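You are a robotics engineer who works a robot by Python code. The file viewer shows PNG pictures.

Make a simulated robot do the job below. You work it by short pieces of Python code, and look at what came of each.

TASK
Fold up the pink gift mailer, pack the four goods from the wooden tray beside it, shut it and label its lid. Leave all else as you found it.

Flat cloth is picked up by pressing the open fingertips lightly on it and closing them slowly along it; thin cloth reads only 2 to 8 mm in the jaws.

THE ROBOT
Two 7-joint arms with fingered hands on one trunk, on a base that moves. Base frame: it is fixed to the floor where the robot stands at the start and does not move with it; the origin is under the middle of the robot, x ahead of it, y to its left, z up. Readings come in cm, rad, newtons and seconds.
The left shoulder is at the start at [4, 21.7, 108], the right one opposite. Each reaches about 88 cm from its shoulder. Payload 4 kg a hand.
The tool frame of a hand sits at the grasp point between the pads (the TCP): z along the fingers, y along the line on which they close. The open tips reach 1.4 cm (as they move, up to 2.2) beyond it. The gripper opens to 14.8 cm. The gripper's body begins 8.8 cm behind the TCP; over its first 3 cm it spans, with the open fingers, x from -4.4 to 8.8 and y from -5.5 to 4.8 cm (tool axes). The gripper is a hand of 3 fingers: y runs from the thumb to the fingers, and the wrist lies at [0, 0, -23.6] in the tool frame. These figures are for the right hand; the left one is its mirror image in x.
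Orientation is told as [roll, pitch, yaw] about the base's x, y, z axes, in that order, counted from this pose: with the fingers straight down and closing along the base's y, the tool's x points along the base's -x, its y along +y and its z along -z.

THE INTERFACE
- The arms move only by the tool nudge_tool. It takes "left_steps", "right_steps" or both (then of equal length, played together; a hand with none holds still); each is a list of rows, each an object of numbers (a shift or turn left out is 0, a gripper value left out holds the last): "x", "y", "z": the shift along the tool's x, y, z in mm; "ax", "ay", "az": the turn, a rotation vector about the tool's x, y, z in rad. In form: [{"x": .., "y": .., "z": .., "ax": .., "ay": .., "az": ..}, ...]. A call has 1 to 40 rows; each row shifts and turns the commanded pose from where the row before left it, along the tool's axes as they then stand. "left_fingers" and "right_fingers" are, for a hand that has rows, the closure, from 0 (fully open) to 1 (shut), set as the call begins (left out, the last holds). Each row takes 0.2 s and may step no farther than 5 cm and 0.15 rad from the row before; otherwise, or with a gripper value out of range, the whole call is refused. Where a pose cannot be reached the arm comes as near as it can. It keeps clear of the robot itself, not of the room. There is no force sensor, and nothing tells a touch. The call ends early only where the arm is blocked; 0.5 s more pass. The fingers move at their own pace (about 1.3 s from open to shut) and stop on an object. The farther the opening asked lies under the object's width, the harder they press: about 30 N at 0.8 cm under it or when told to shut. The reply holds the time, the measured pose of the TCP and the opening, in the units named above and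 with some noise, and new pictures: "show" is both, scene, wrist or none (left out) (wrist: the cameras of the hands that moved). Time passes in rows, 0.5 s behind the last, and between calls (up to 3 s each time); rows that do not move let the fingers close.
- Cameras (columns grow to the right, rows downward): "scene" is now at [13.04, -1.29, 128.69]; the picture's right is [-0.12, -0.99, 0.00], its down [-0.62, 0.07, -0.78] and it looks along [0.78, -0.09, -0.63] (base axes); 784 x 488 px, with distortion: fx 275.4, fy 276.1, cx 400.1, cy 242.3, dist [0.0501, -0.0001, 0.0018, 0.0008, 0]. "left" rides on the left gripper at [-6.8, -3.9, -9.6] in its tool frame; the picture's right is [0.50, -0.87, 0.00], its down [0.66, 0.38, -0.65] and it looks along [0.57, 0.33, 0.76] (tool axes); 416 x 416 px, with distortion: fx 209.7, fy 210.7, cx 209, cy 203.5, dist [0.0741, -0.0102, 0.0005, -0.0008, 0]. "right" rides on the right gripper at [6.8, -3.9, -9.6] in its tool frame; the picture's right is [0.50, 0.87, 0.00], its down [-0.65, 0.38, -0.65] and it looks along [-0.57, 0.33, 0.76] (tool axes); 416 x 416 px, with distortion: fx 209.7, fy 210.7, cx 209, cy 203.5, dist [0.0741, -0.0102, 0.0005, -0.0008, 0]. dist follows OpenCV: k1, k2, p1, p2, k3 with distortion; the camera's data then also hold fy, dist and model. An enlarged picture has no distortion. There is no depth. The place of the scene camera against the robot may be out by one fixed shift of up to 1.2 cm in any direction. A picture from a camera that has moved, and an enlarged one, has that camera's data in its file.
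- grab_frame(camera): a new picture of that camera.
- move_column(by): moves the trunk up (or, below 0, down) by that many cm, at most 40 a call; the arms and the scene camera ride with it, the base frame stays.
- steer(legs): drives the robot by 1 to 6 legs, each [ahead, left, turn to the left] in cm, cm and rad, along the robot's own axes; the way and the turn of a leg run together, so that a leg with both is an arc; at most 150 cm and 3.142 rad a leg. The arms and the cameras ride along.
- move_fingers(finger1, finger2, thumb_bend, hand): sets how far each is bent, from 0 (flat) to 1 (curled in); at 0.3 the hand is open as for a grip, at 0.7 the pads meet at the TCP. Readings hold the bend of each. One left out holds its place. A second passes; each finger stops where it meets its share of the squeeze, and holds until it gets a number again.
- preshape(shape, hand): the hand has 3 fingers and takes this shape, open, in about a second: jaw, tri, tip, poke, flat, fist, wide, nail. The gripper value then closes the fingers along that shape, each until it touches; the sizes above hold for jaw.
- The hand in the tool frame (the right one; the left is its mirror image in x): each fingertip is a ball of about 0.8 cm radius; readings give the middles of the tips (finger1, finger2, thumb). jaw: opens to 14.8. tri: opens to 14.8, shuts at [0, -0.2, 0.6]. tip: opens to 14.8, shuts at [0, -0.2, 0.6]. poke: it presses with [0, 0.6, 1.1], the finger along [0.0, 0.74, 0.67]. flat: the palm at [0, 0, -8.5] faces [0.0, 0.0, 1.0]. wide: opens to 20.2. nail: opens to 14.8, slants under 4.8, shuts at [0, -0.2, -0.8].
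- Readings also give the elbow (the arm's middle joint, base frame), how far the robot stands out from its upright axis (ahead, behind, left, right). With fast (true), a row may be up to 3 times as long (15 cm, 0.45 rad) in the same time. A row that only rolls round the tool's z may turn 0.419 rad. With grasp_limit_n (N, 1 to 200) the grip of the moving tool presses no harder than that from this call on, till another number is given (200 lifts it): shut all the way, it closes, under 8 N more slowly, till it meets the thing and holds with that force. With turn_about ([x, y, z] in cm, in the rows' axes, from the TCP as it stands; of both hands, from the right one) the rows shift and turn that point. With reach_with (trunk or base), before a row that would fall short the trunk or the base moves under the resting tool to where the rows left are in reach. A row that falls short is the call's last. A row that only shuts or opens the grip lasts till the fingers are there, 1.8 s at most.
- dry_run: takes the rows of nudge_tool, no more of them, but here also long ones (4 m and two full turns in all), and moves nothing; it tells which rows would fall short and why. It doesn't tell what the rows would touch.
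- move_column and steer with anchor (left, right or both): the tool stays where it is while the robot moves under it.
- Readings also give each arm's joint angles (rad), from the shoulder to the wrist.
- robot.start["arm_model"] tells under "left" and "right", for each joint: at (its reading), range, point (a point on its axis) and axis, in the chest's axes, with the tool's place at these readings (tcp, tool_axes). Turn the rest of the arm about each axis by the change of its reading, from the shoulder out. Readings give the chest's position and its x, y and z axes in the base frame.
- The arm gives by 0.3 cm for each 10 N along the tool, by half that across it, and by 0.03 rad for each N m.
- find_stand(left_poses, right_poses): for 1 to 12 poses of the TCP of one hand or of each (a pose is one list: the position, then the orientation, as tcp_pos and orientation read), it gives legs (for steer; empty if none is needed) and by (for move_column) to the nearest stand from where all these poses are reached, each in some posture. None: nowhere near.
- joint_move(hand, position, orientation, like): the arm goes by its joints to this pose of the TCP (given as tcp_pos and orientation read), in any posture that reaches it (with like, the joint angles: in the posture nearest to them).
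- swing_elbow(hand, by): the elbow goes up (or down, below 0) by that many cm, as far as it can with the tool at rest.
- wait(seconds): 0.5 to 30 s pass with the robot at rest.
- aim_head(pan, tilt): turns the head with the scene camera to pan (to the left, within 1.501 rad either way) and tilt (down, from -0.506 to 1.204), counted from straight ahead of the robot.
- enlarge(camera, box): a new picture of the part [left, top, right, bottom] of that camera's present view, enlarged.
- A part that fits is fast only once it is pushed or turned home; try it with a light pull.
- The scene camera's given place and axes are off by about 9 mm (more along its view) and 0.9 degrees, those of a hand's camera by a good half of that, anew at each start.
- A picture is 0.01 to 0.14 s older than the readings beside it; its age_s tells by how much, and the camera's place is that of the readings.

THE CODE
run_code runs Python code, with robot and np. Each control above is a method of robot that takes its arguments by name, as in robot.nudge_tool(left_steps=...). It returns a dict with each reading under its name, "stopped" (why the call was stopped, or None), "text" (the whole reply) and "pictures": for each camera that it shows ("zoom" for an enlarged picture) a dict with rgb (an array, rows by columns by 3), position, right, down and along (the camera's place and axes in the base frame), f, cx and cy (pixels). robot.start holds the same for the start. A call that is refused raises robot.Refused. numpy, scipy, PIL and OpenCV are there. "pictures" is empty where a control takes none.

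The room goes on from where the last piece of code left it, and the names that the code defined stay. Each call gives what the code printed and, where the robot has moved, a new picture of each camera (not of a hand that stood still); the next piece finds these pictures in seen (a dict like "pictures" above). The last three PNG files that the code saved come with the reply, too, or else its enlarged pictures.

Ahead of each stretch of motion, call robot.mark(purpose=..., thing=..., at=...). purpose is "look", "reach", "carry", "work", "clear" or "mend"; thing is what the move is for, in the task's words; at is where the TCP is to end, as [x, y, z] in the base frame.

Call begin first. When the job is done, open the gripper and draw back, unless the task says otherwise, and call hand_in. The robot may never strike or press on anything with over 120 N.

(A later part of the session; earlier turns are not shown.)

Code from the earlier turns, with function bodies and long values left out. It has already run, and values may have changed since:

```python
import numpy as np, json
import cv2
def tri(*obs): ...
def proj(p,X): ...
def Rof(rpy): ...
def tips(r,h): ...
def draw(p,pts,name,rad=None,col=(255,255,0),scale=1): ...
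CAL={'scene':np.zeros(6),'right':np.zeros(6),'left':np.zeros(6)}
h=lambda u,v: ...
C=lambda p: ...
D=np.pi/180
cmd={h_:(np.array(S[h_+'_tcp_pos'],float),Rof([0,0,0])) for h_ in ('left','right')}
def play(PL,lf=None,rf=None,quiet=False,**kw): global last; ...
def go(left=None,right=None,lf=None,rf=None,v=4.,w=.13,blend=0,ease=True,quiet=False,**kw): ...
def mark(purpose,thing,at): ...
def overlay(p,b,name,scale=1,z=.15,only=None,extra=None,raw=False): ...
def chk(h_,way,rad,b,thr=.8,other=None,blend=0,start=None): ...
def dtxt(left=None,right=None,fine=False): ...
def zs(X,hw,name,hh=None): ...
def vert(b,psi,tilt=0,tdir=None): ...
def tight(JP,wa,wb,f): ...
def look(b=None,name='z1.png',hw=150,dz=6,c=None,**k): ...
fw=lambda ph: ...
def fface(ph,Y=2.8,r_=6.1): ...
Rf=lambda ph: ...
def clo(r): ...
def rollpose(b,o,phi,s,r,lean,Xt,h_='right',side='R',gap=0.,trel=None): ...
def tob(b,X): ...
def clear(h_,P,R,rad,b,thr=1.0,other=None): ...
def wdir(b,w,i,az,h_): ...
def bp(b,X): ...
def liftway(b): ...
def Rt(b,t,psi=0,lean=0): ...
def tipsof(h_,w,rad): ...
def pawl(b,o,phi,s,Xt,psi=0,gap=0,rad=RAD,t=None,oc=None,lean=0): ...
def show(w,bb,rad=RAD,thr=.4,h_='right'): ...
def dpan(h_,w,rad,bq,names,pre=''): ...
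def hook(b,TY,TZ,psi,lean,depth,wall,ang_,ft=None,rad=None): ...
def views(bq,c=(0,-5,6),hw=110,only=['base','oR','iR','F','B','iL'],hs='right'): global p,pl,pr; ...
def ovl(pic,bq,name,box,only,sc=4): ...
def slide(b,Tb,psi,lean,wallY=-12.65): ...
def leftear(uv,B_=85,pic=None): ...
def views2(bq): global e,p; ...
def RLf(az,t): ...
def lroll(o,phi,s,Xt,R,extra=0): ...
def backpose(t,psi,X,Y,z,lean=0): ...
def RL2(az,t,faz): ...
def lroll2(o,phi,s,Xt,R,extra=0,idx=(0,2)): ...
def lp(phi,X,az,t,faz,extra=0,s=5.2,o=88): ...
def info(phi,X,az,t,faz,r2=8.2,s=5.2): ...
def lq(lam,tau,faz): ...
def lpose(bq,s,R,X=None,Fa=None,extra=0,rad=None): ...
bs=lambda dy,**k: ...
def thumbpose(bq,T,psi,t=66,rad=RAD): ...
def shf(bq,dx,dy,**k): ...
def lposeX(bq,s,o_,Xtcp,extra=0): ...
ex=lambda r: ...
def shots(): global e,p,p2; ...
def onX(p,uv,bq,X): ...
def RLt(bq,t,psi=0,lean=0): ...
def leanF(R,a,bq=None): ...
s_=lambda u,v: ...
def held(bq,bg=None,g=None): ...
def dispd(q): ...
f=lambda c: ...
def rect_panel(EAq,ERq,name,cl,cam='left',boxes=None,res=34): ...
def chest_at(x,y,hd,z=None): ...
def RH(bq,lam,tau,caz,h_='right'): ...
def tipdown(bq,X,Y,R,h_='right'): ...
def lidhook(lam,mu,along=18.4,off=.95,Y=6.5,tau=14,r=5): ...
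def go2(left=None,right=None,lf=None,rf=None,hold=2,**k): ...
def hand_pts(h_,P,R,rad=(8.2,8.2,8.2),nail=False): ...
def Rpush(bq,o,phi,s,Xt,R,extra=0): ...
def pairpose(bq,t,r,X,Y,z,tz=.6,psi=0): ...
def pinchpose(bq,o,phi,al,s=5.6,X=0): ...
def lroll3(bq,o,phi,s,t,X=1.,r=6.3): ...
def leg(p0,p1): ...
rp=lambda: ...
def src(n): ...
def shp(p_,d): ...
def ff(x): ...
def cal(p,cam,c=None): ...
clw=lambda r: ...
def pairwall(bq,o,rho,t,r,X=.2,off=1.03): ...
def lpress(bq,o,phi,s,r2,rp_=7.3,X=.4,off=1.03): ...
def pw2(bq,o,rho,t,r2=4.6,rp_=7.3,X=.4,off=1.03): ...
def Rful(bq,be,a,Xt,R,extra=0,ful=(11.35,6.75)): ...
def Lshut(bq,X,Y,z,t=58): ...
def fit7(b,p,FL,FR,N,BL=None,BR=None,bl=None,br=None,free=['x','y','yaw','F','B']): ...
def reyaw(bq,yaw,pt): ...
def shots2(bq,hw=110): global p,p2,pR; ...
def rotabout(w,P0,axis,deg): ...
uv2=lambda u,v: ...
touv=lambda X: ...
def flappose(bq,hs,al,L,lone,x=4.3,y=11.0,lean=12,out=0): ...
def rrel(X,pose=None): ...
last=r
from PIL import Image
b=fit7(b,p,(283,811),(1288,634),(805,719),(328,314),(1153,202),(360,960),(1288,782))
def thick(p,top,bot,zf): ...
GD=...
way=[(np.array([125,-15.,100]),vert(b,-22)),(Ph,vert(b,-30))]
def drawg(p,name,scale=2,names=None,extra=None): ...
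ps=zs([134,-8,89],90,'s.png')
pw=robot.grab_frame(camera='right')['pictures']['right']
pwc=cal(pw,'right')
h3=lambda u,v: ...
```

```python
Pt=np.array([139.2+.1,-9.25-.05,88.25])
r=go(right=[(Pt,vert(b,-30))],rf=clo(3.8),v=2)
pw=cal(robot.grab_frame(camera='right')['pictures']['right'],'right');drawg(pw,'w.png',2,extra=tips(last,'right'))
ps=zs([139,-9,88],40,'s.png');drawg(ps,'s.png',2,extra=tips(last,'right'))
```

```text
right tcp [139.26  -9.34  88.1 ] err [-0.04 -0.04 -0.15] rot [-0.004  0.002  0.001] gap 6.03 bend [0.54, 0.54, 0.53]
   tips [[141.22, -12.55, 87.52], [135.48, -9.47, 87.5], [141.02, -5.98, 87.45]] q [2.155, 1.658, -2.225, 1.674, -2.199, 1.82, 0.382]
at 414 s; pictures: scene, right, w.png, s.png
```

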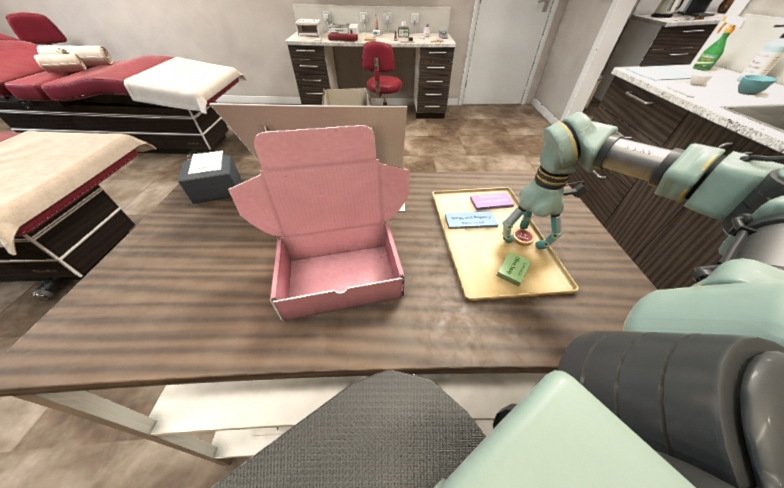

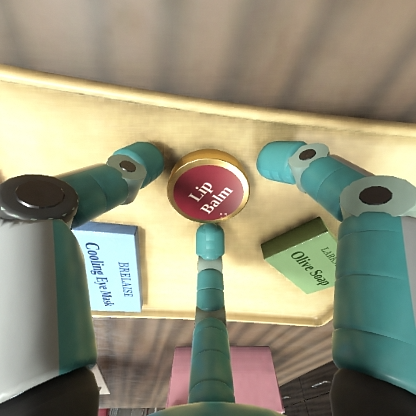

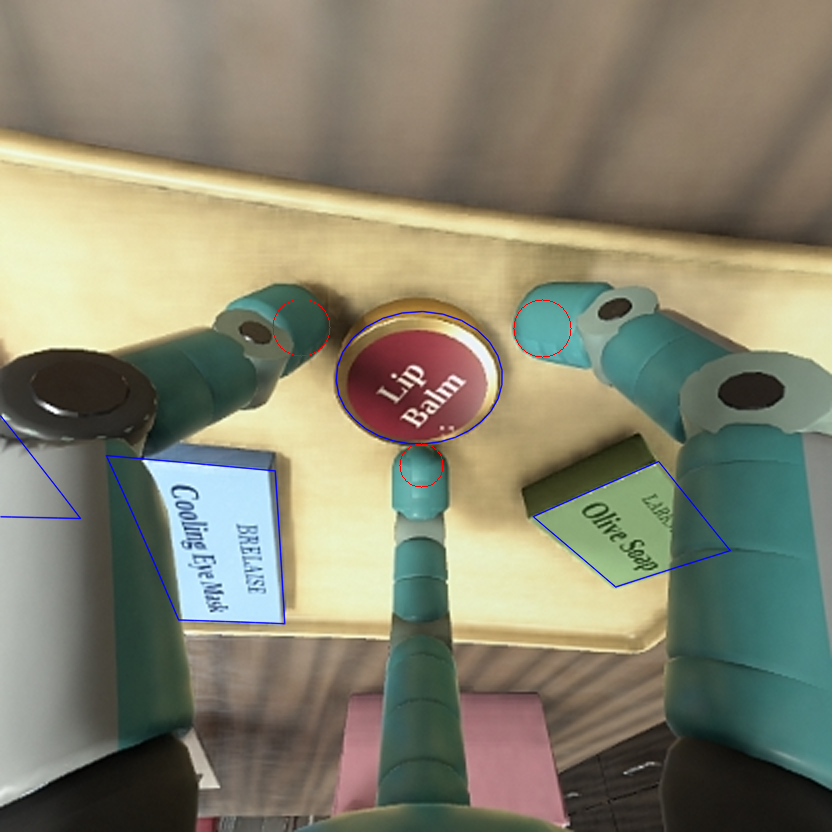

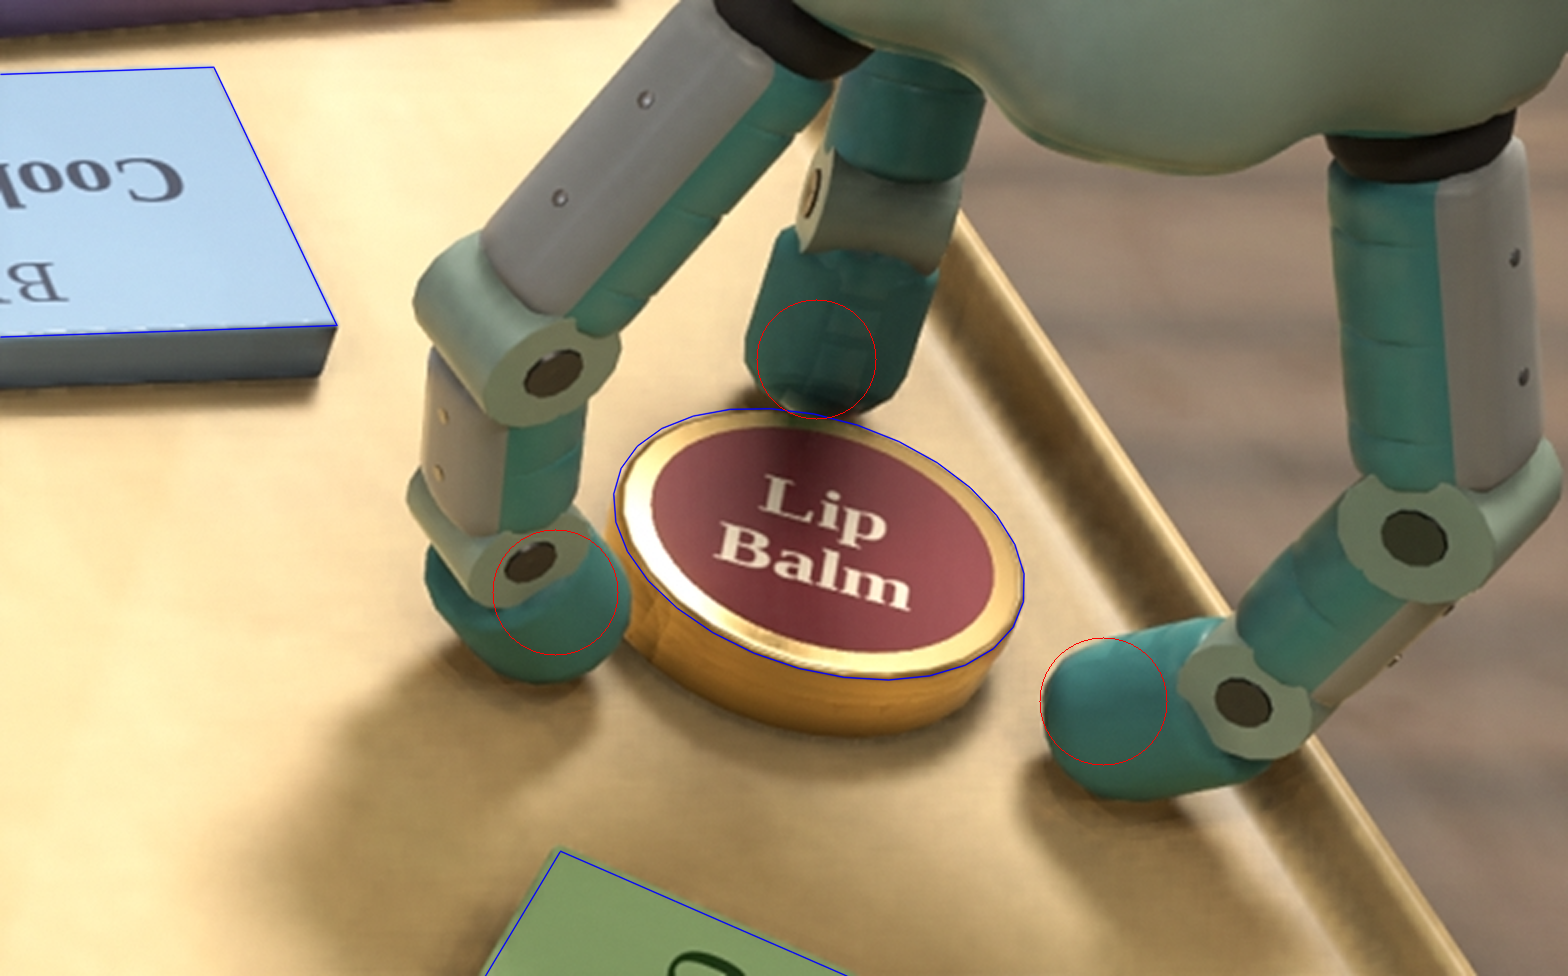

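```python
r=go(right=[(Pt+[0,0,-.22],vert(b,-30))],v=2,ease=False)
r=play({'right':[cmd['right']]},rf=1.0,grasp_limit_n=12)
ps=zs([139,-9,88],40,'s.png');drawg(ps,'s.png',2,extra=tips(last,'right'));print(last['right_fingertips'])
```

```text
right tcp [139.11  -9.25  87.87] err [-0.19  0.05 -0.16] rot [-0.002  0.002  0.001] gap 6.03 bend [0.54, 0.54, 0.53]
   tips [[141.07, -12.46, 87.28], [135.33, -9.38, 87.27], [140.87, -5.89, 87.23]] q [2.154, 1.658, -2.227, 1.672, -2.194, 1.812, 0.384]
right tcp [139.16  -9.27  87.82] err [-0.14  0.03 -0.21] rot [-0.004 -0.    -0.   ] gap 4.52 bend [0.58, 0.58, 0.58]
   tips [[140.72, -11.87, 87.28], [136.06, -9.41, 87.29], [140.58, -6.7, 87.23]] q [2.152, 1.66, -2.227, 1.67, -2.192, 1.81, 0.382]
[[2.61, 1.55, 0.55], [-2.67, 1.59, 0.53], [0.03, -2.94, 0.58]]
at 415 s; pictures: scene, right, s.png
```

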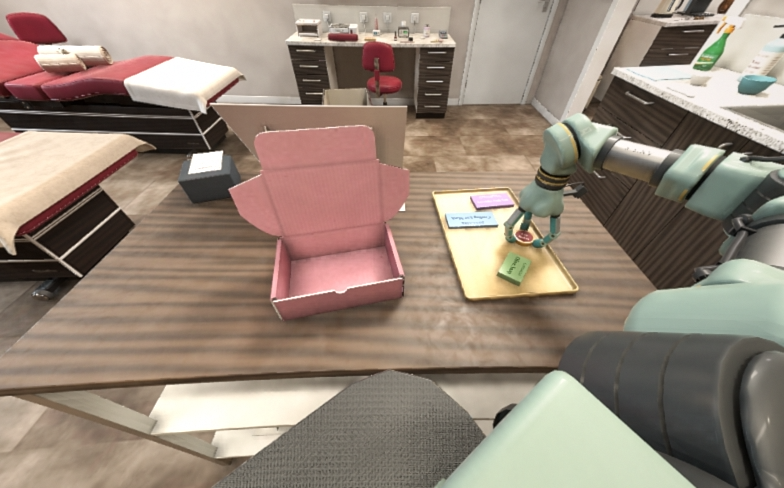

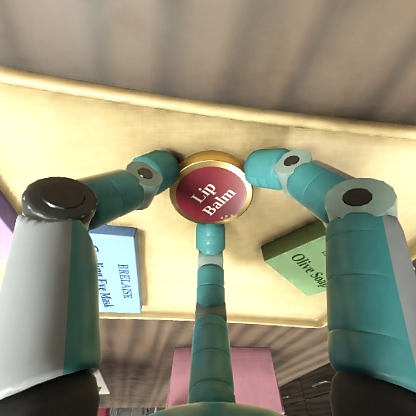

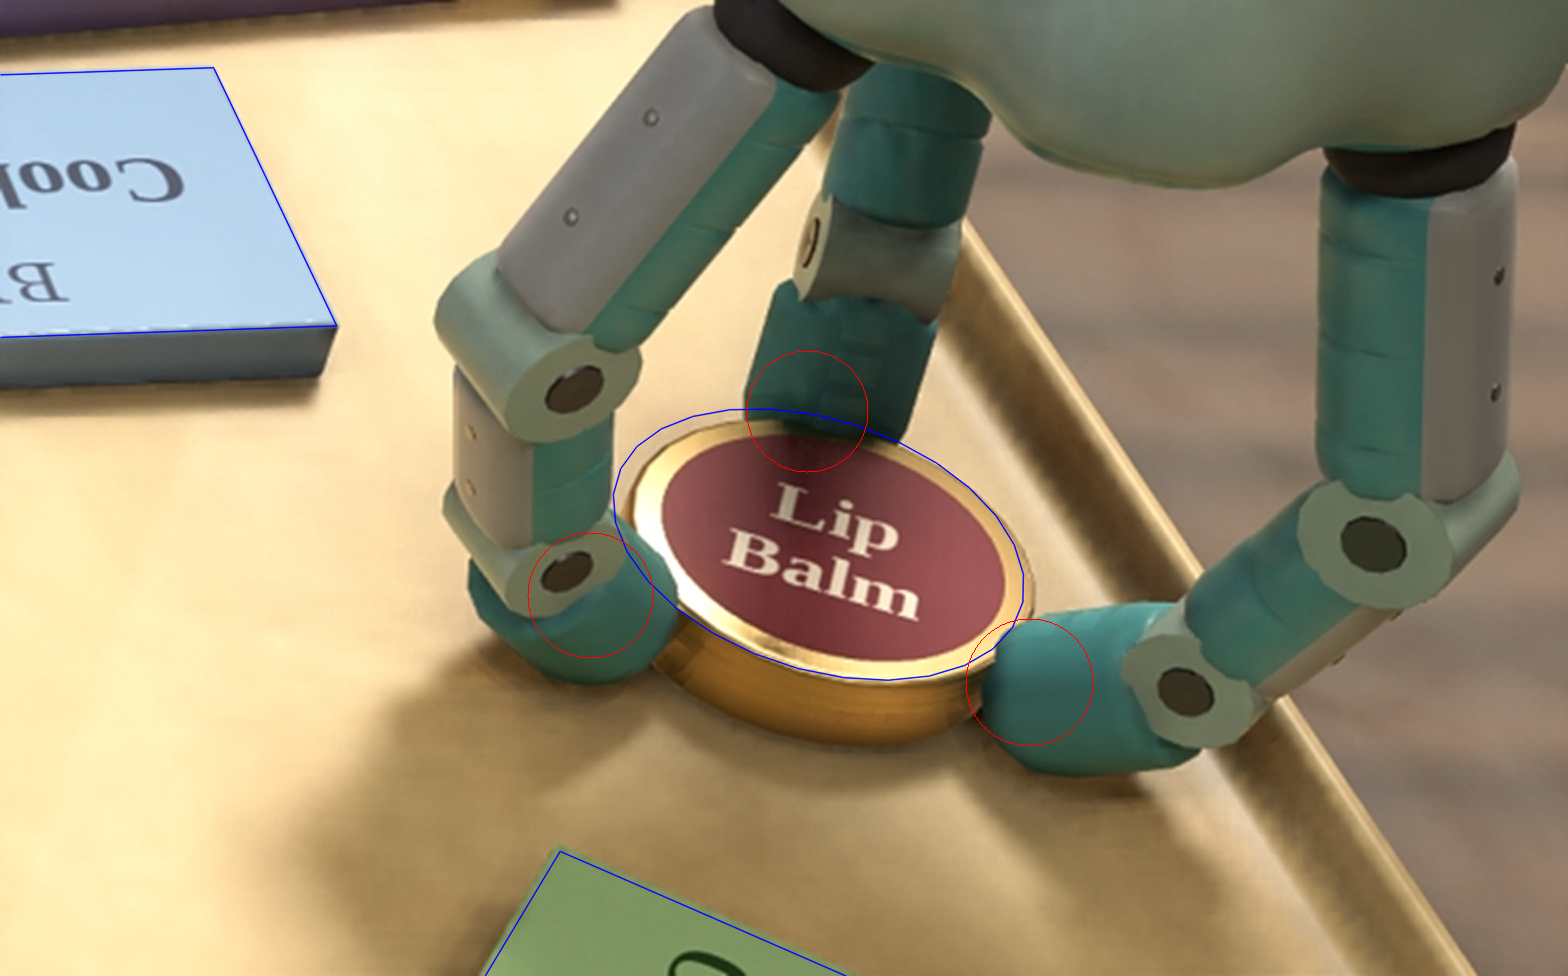

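```python
Rr=Rof(last['right_orientation']);n_,X_,r_=hand_pts('right',np.array(last['right_tcp_pos']),Rr,(3.05,)*3)
draw(ps,[x for k,x in zip(n_,X_) if k[0]=='f'],'s.png',rad=.85,scale=2)
def bz(X,Y,z,bq=None):
    P=bp(bq or b,(X,Y,0));P[2]=z;return P
R30=vert(b,-30)
way=[(cmd['right'][0]+[0,0,4],R30),(np.array([128,-12,98.]),R30),(bz(-1.2,-5.2,98),R30),(bz(-.3,-5.85,90.5),R30),(bz(-.3,-5.9,87.95),R30)]
print(dtxt(right=way,fine=True),chk('right',way,(3.05,)*3,b,1.6,blend=3))
```

```text
every row is in reach {'table': ('f0t', 0.45, 53, [100.3, -13.1, 88.0]), 'sR': ('f2p', 0.92, 52, [100.3, -13.1, 88.9]), 'iR': ('f2p', 0.89, 53, [100.3, -13.1, 88.0]), 'base': ('f0t', 0.1, 53, [100.3, -13.1, 88.0]), 'eFR': ('f0p', 1.49, 53, [100.3, -13.1, 88.0]), 'eBR': ('f2p', 1.49, 53, [100.3, -13.1, 88.0])}
at 415 s; pictures: scene, s.png
```

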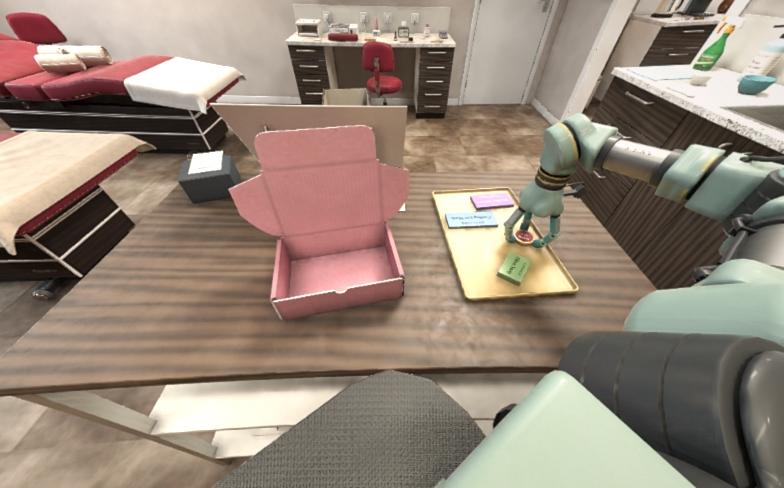

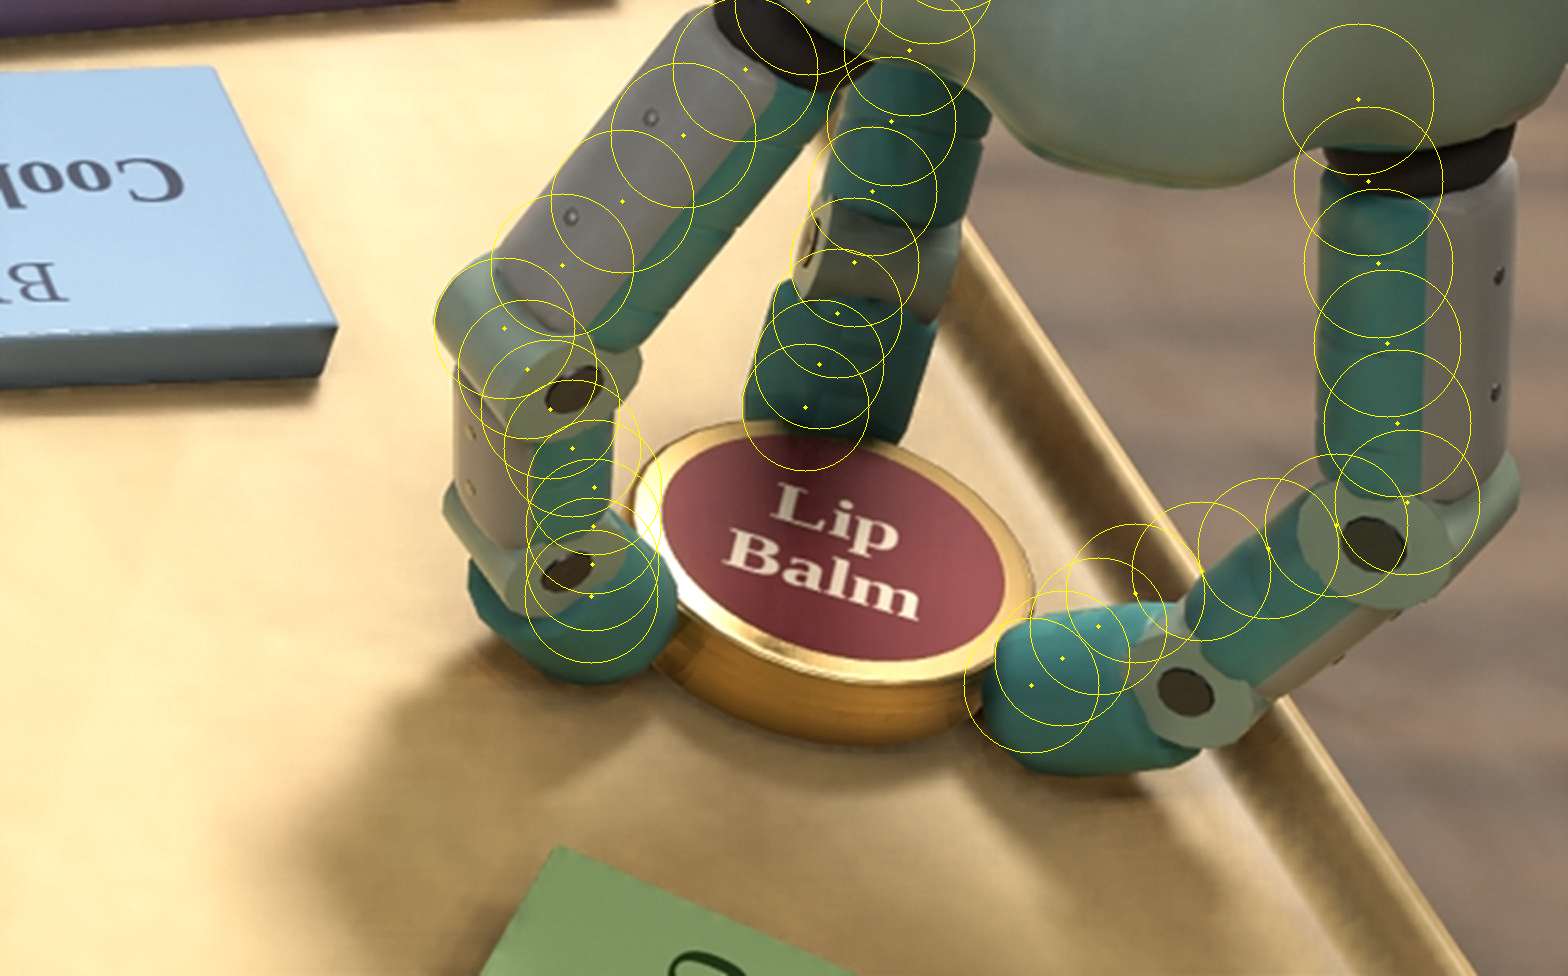

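```python
mark('carry','lip balm tin',bz(-.3,-5.6,87.9))
way=[(cmd['right'][0]+[0,0,4],R30),(np.array([128,-12,98.]),R30),(bz(-1.2,-5.2,98),R30),(bz(-.4,-5.4,91),R30)]
r=go(right=way,v=4,blend=3)
pw=cal(robot.grab_frame(camera='right')['pictures']['right'],'right');overlay(pw,b,'w.png',2,only=['base','F','B','iL','iR','sL','sR'])
p=look(b,'s.png',90,only=['F','B','sL','sR'],extra=tips(last,'right'))
```

```text
right tcp [ 99.85 -13.24  90.89] err [ 0.005  0.02  -0.11 ] rot [-0.004 -0.    -0.   ] gap 4.57 bend [0.59, 0.58, 0.58]
   tips [[101.38, -15.79, 90.39], [96.83, -13.29, 90.32], [101.27, -10.67, 90.37]] q [1.73, 0.829, -1.822, 1.986, -2.037, 1.682, 1.552]
at 420 s; pictures: scene, right, w.png, s.png
```

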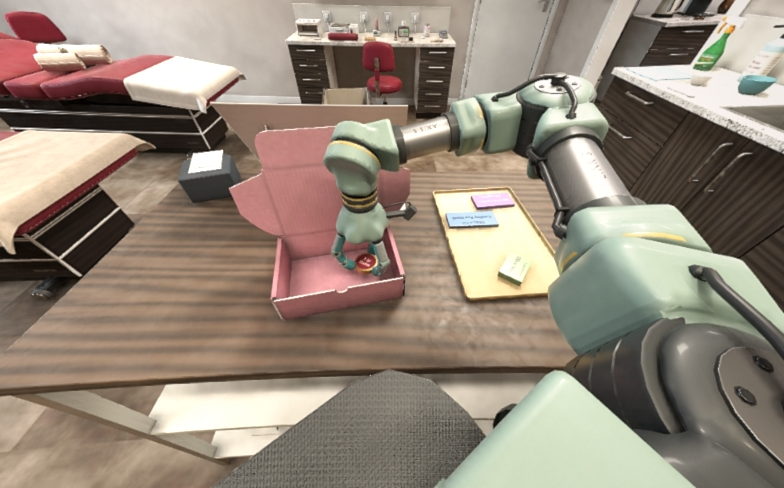

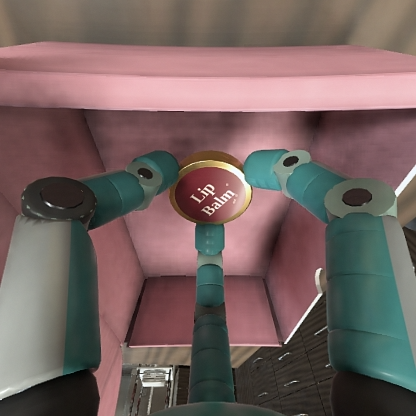

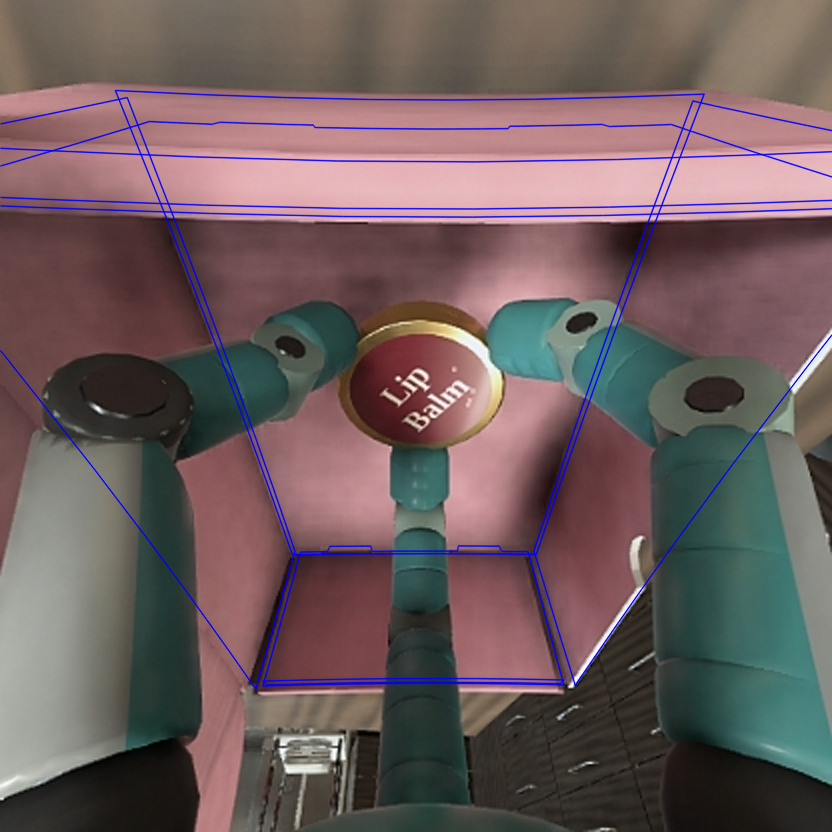

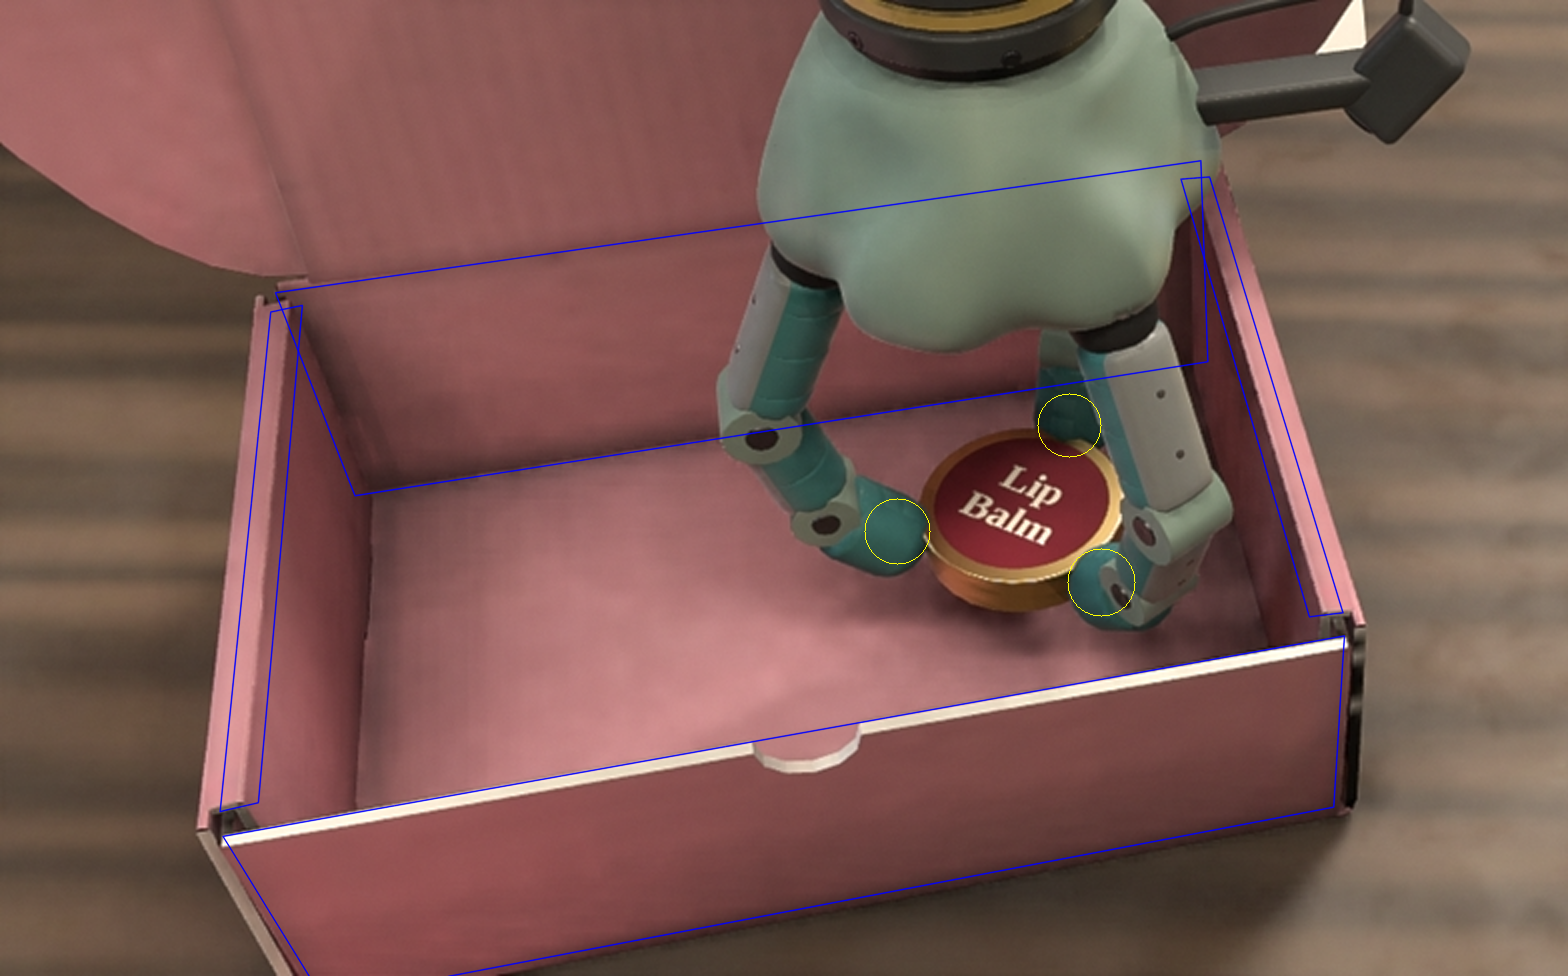

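```python
r=go(right=[(bz(-.3,-5.8,87.9),R30)],v=1.6)
mark('clear','lip balm tin',bz(-1,-5.2,97))
r=play({'right':[cmd['right']]},rf=clo(3.6))
def gpose(nm,az,w,off=0,z=87.9,bias=.15):
    c=GD[nm]['c']+[.03,.08,0];e=np.array([np.cos(az*D),np.sin(az*D),0]);rt=np.array([e[1],-e[0],0])
    rr=(w+1.4)/1.5;P=c-e*(rr/4+bias)+rt*off+[.1,-.03,0];P[2]=z
    return P,vert({'yaw':0},az)
Pm,Rm=gpose('mask',82.3,5.43,.7)
r=go(right=[(bz(-.6,-5.3,92),R30),(bz(-1.5,-5.6,97.2),R30),(bz(-2.5,-13,98),vert(b,-25))],v=4,blend=2.5,quiet=True)
mark('reach','eye mask',Pm)
way=[(Pm+[-5,-2.5,8.5],Rm),(Pm+[0,0,4.5],Rm),(Pm+[0,0,1.8],Rm)]
print(chk('right',way,(5.6,)*3,b,2,blend=3))
r=go(right=way,rf=clo(5.6),v=4,blend=3)
pw=cal(robot.grab_frame(camera='right')['pictures']['right'],'right');drawg(pw,'w.png',2,extra=tips(last,'right')-[0,0,1.8])
ps=zs([129,0,89],45,'s.png');drawg(ps,'s.png',2,extra=tips(last,'right')-[0,0,1.8])
```

```text
right tcp [100.2  -13.1   87.96] err [-0.042  0.048  0.06 ] rot [-0.004 -0.    -0.   ] gap 4.57 bend [0.59, 0.58, 0.58]
   tips [[101.73, -15.65, 87.46], [97.18, -13.15, 87.39], [101.62, -10.53, 87.44]] q [1.677, 0.834, -1.857, 1.983, -2.07, 1.611, 1.583]
right tcp [100.22 -13.12  87.97] err [-0.022  0.028  0.07 ] rot [-0.004 -0.    -0.   ] gap 5.56 bend [0.55, 0.55, 0.55]
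   tips [[101.98, -16.17, 87.53], [96.63, -13.14, 87.31], [101.98, -9.95, 87.31]] q [1.676, 0.834, -1.857, 1.983, -2.07, 1.611, 1.583]
{}
right tcp [129.64  -1.97  89.44] err [-0.069 -0.056 -0.26 ] rot [-0.006  0.008 -0.004] gap 9.44 bend [0.44, 0.44, 0.45]
   tips [[134.02, -5.45, 88.86], [124.46, -4.09, 88.86], [130.44, 3.62, 88.77]] q [1.859, 1.33, -2.028, 1.522, -1.993, 1.674, 0.229]
at 427 s; pictures: scene, right, w.png, s.png
```

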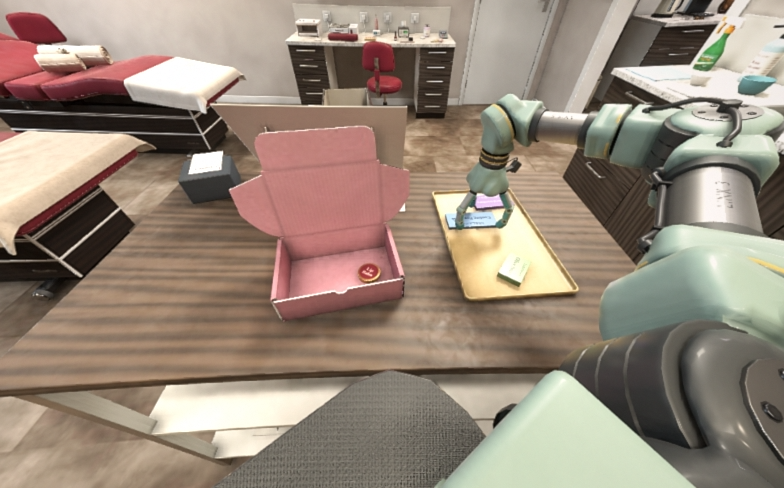

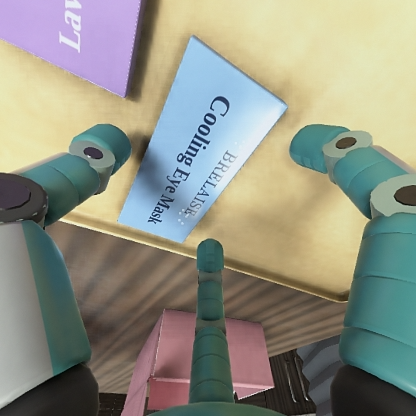

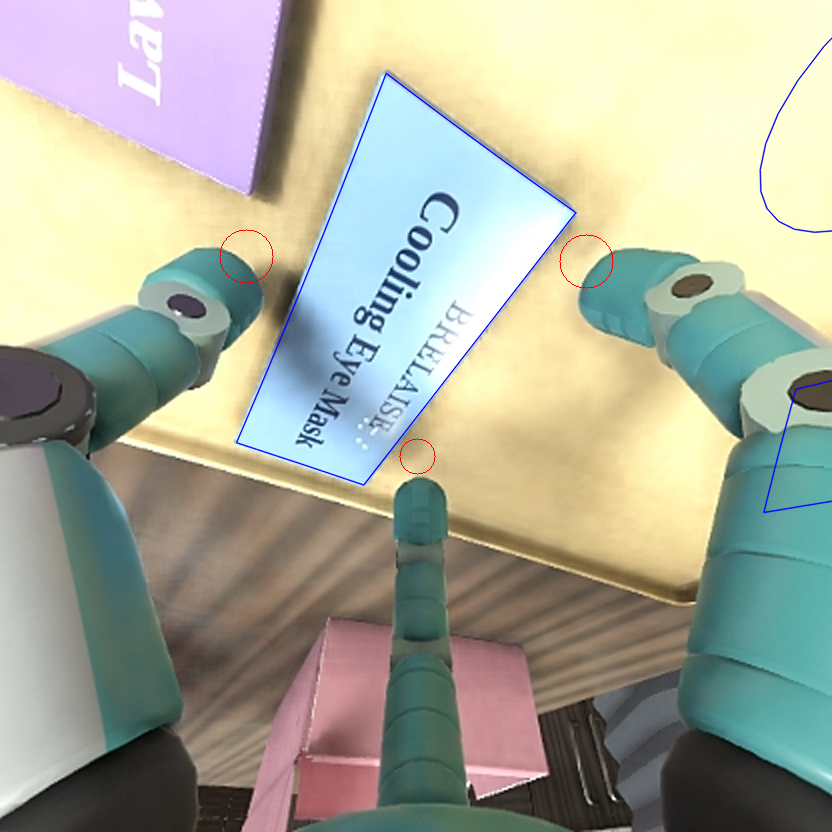

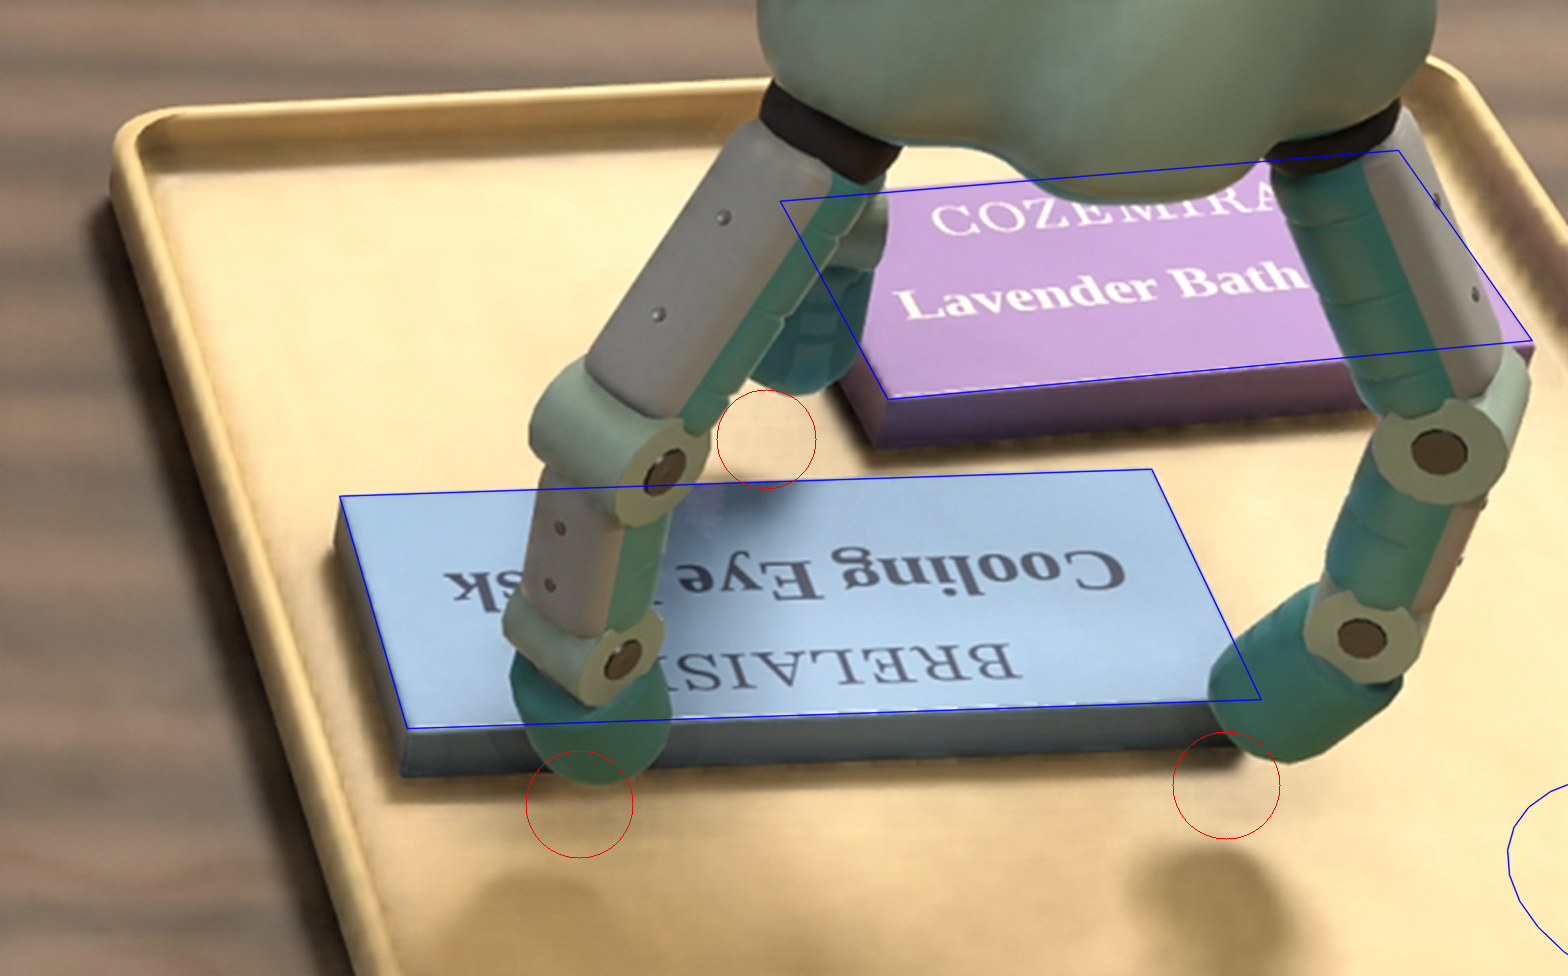

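```python
r=go(right=[(Pm+[0,0,.05],Rm)],v=1.5)
r=play({'right':[cmd['right']]},rf=1.0,grasp_limit_n=14)
pw=cal(robot.grab_frame(camera='right')['pictures']['right'],'right');drawg(pw,'w.png',2,extra=tips(last,'right'))
ps=zs([129,0,88],45,'s.png');drawg(ps,'s.png',2,extra=tips(last,'right'));print(last['right_fingertips'])
```

```text
right tcp [129.69  -1.84  87.76] err [-0.019  0.074 -0.19 ] rot [-0.004  0.005 -0.006] gap 9.45 bend [0.44, 0.44, 0.45]
   tips [[134.15, -5.31, 87.18], [124.51, -3.95, 87.16], [130.5, 3.75, 87.1]] q [1.812, 1.325, -2.025, 1.515, -1.976, 1.618, 0.251]
right tcp [129.68  -1.87  87.78] err [-0.029  0.044 -0.17 ] rot [-0.004  0.005 -0.006] gap 7.73 bend [0.5, 0.49, 0.49]
   tips [[133.17, -4.69, 87.08], [125.33, -3.6, 87.19], [130.25, 2.77, 87.21]] q [1.812, 1.325, -2.025, 1.513, -1.974, 1.618, 0.25]
[[3.85, 2.3, 0.7], [-4.06, 2.32, 0.62], [-0.08, -4.68, 0.55]]
at 429 s; pictures: scene, right, w.png, s.png
```

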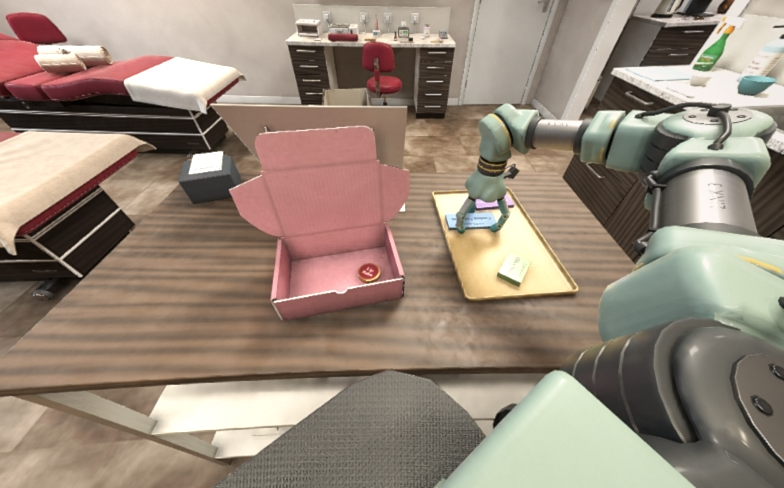

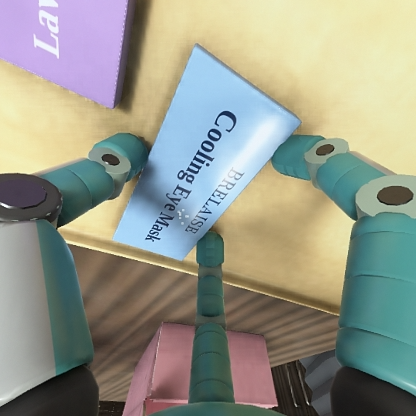

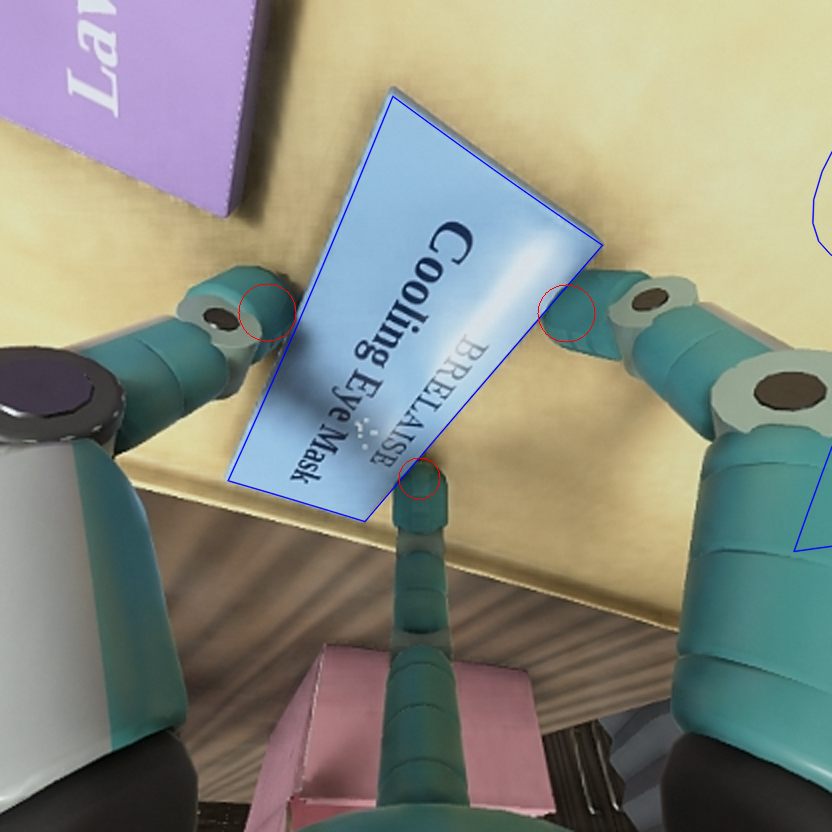

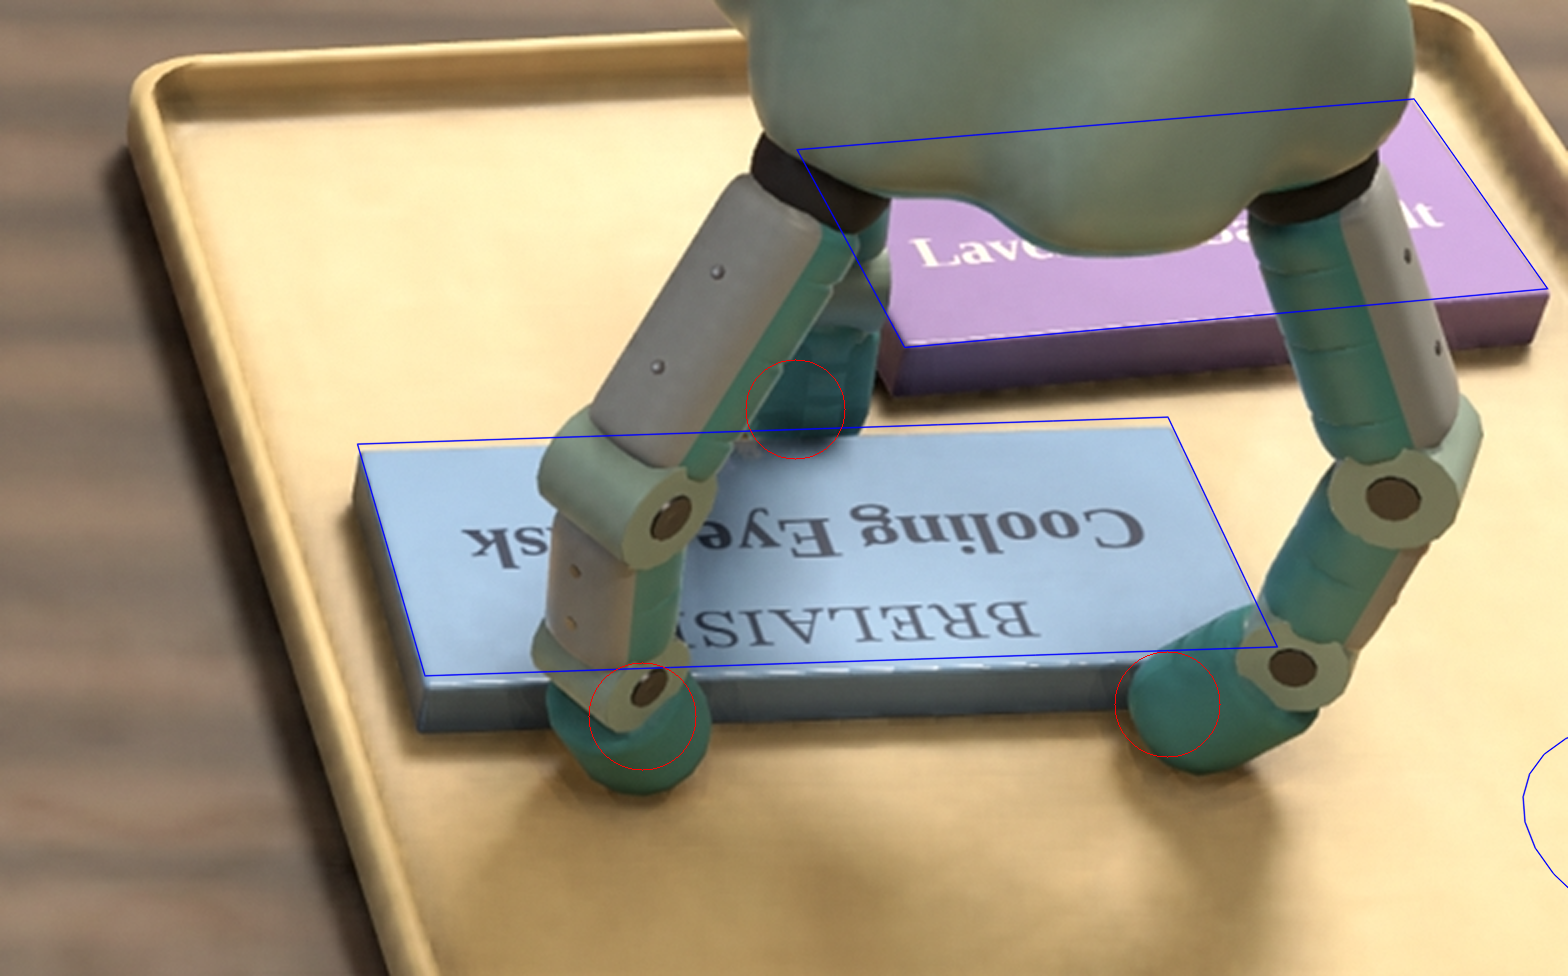

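```python
GD['tin']['c']=bz(-.3,-5.8,87.45)
p=zs([b['x'],b['y'],90],90,'s.png');overlay(p,b,'s.png',2,only=['F','B','sL','sR'],extra=[bz(-.3,-5.8,87.45)]+[bz(.4+i*2.7,3.6+j*6.43,86.45) for i in(-1,1) for j in(-1,1)])
R0b=vert(b,0)
way=[(cmd['right'][0]+[0,0,3.5],Rm),(cmd['right'][0]+[-4,-5,9.5],Rm),(bz(-3,-15,97.5),vert(b,-4)),(bz(-1.6,1.5,97.5),R0b),(bz(-.8,2.9,92.5),R0b),(bz(-.8,2.9,90),R0b)]
print(dtxt(right=way,fine=True),chk('right',way,(4.7,)*3,b,2,blend=3))
```

```text
every row is in reach {'table': ('f0t', 1.44, 0, [129.7, -1.9, 88.9]), 'lid': ('f2p', 1.15, 53, [91.6, -13.9, 90.0]), 'B': ('f2p', 1.47, 53, [91.6, -13.9, 90.0]), 'sL': ('f1p', 1.53, 53, [91.6, -13.9, 90.0]), 'iL': ('f1p', 1.53, 53, [91.6, -13.9, 90.0])}
at 429 s; pictures: scene, s.png
```

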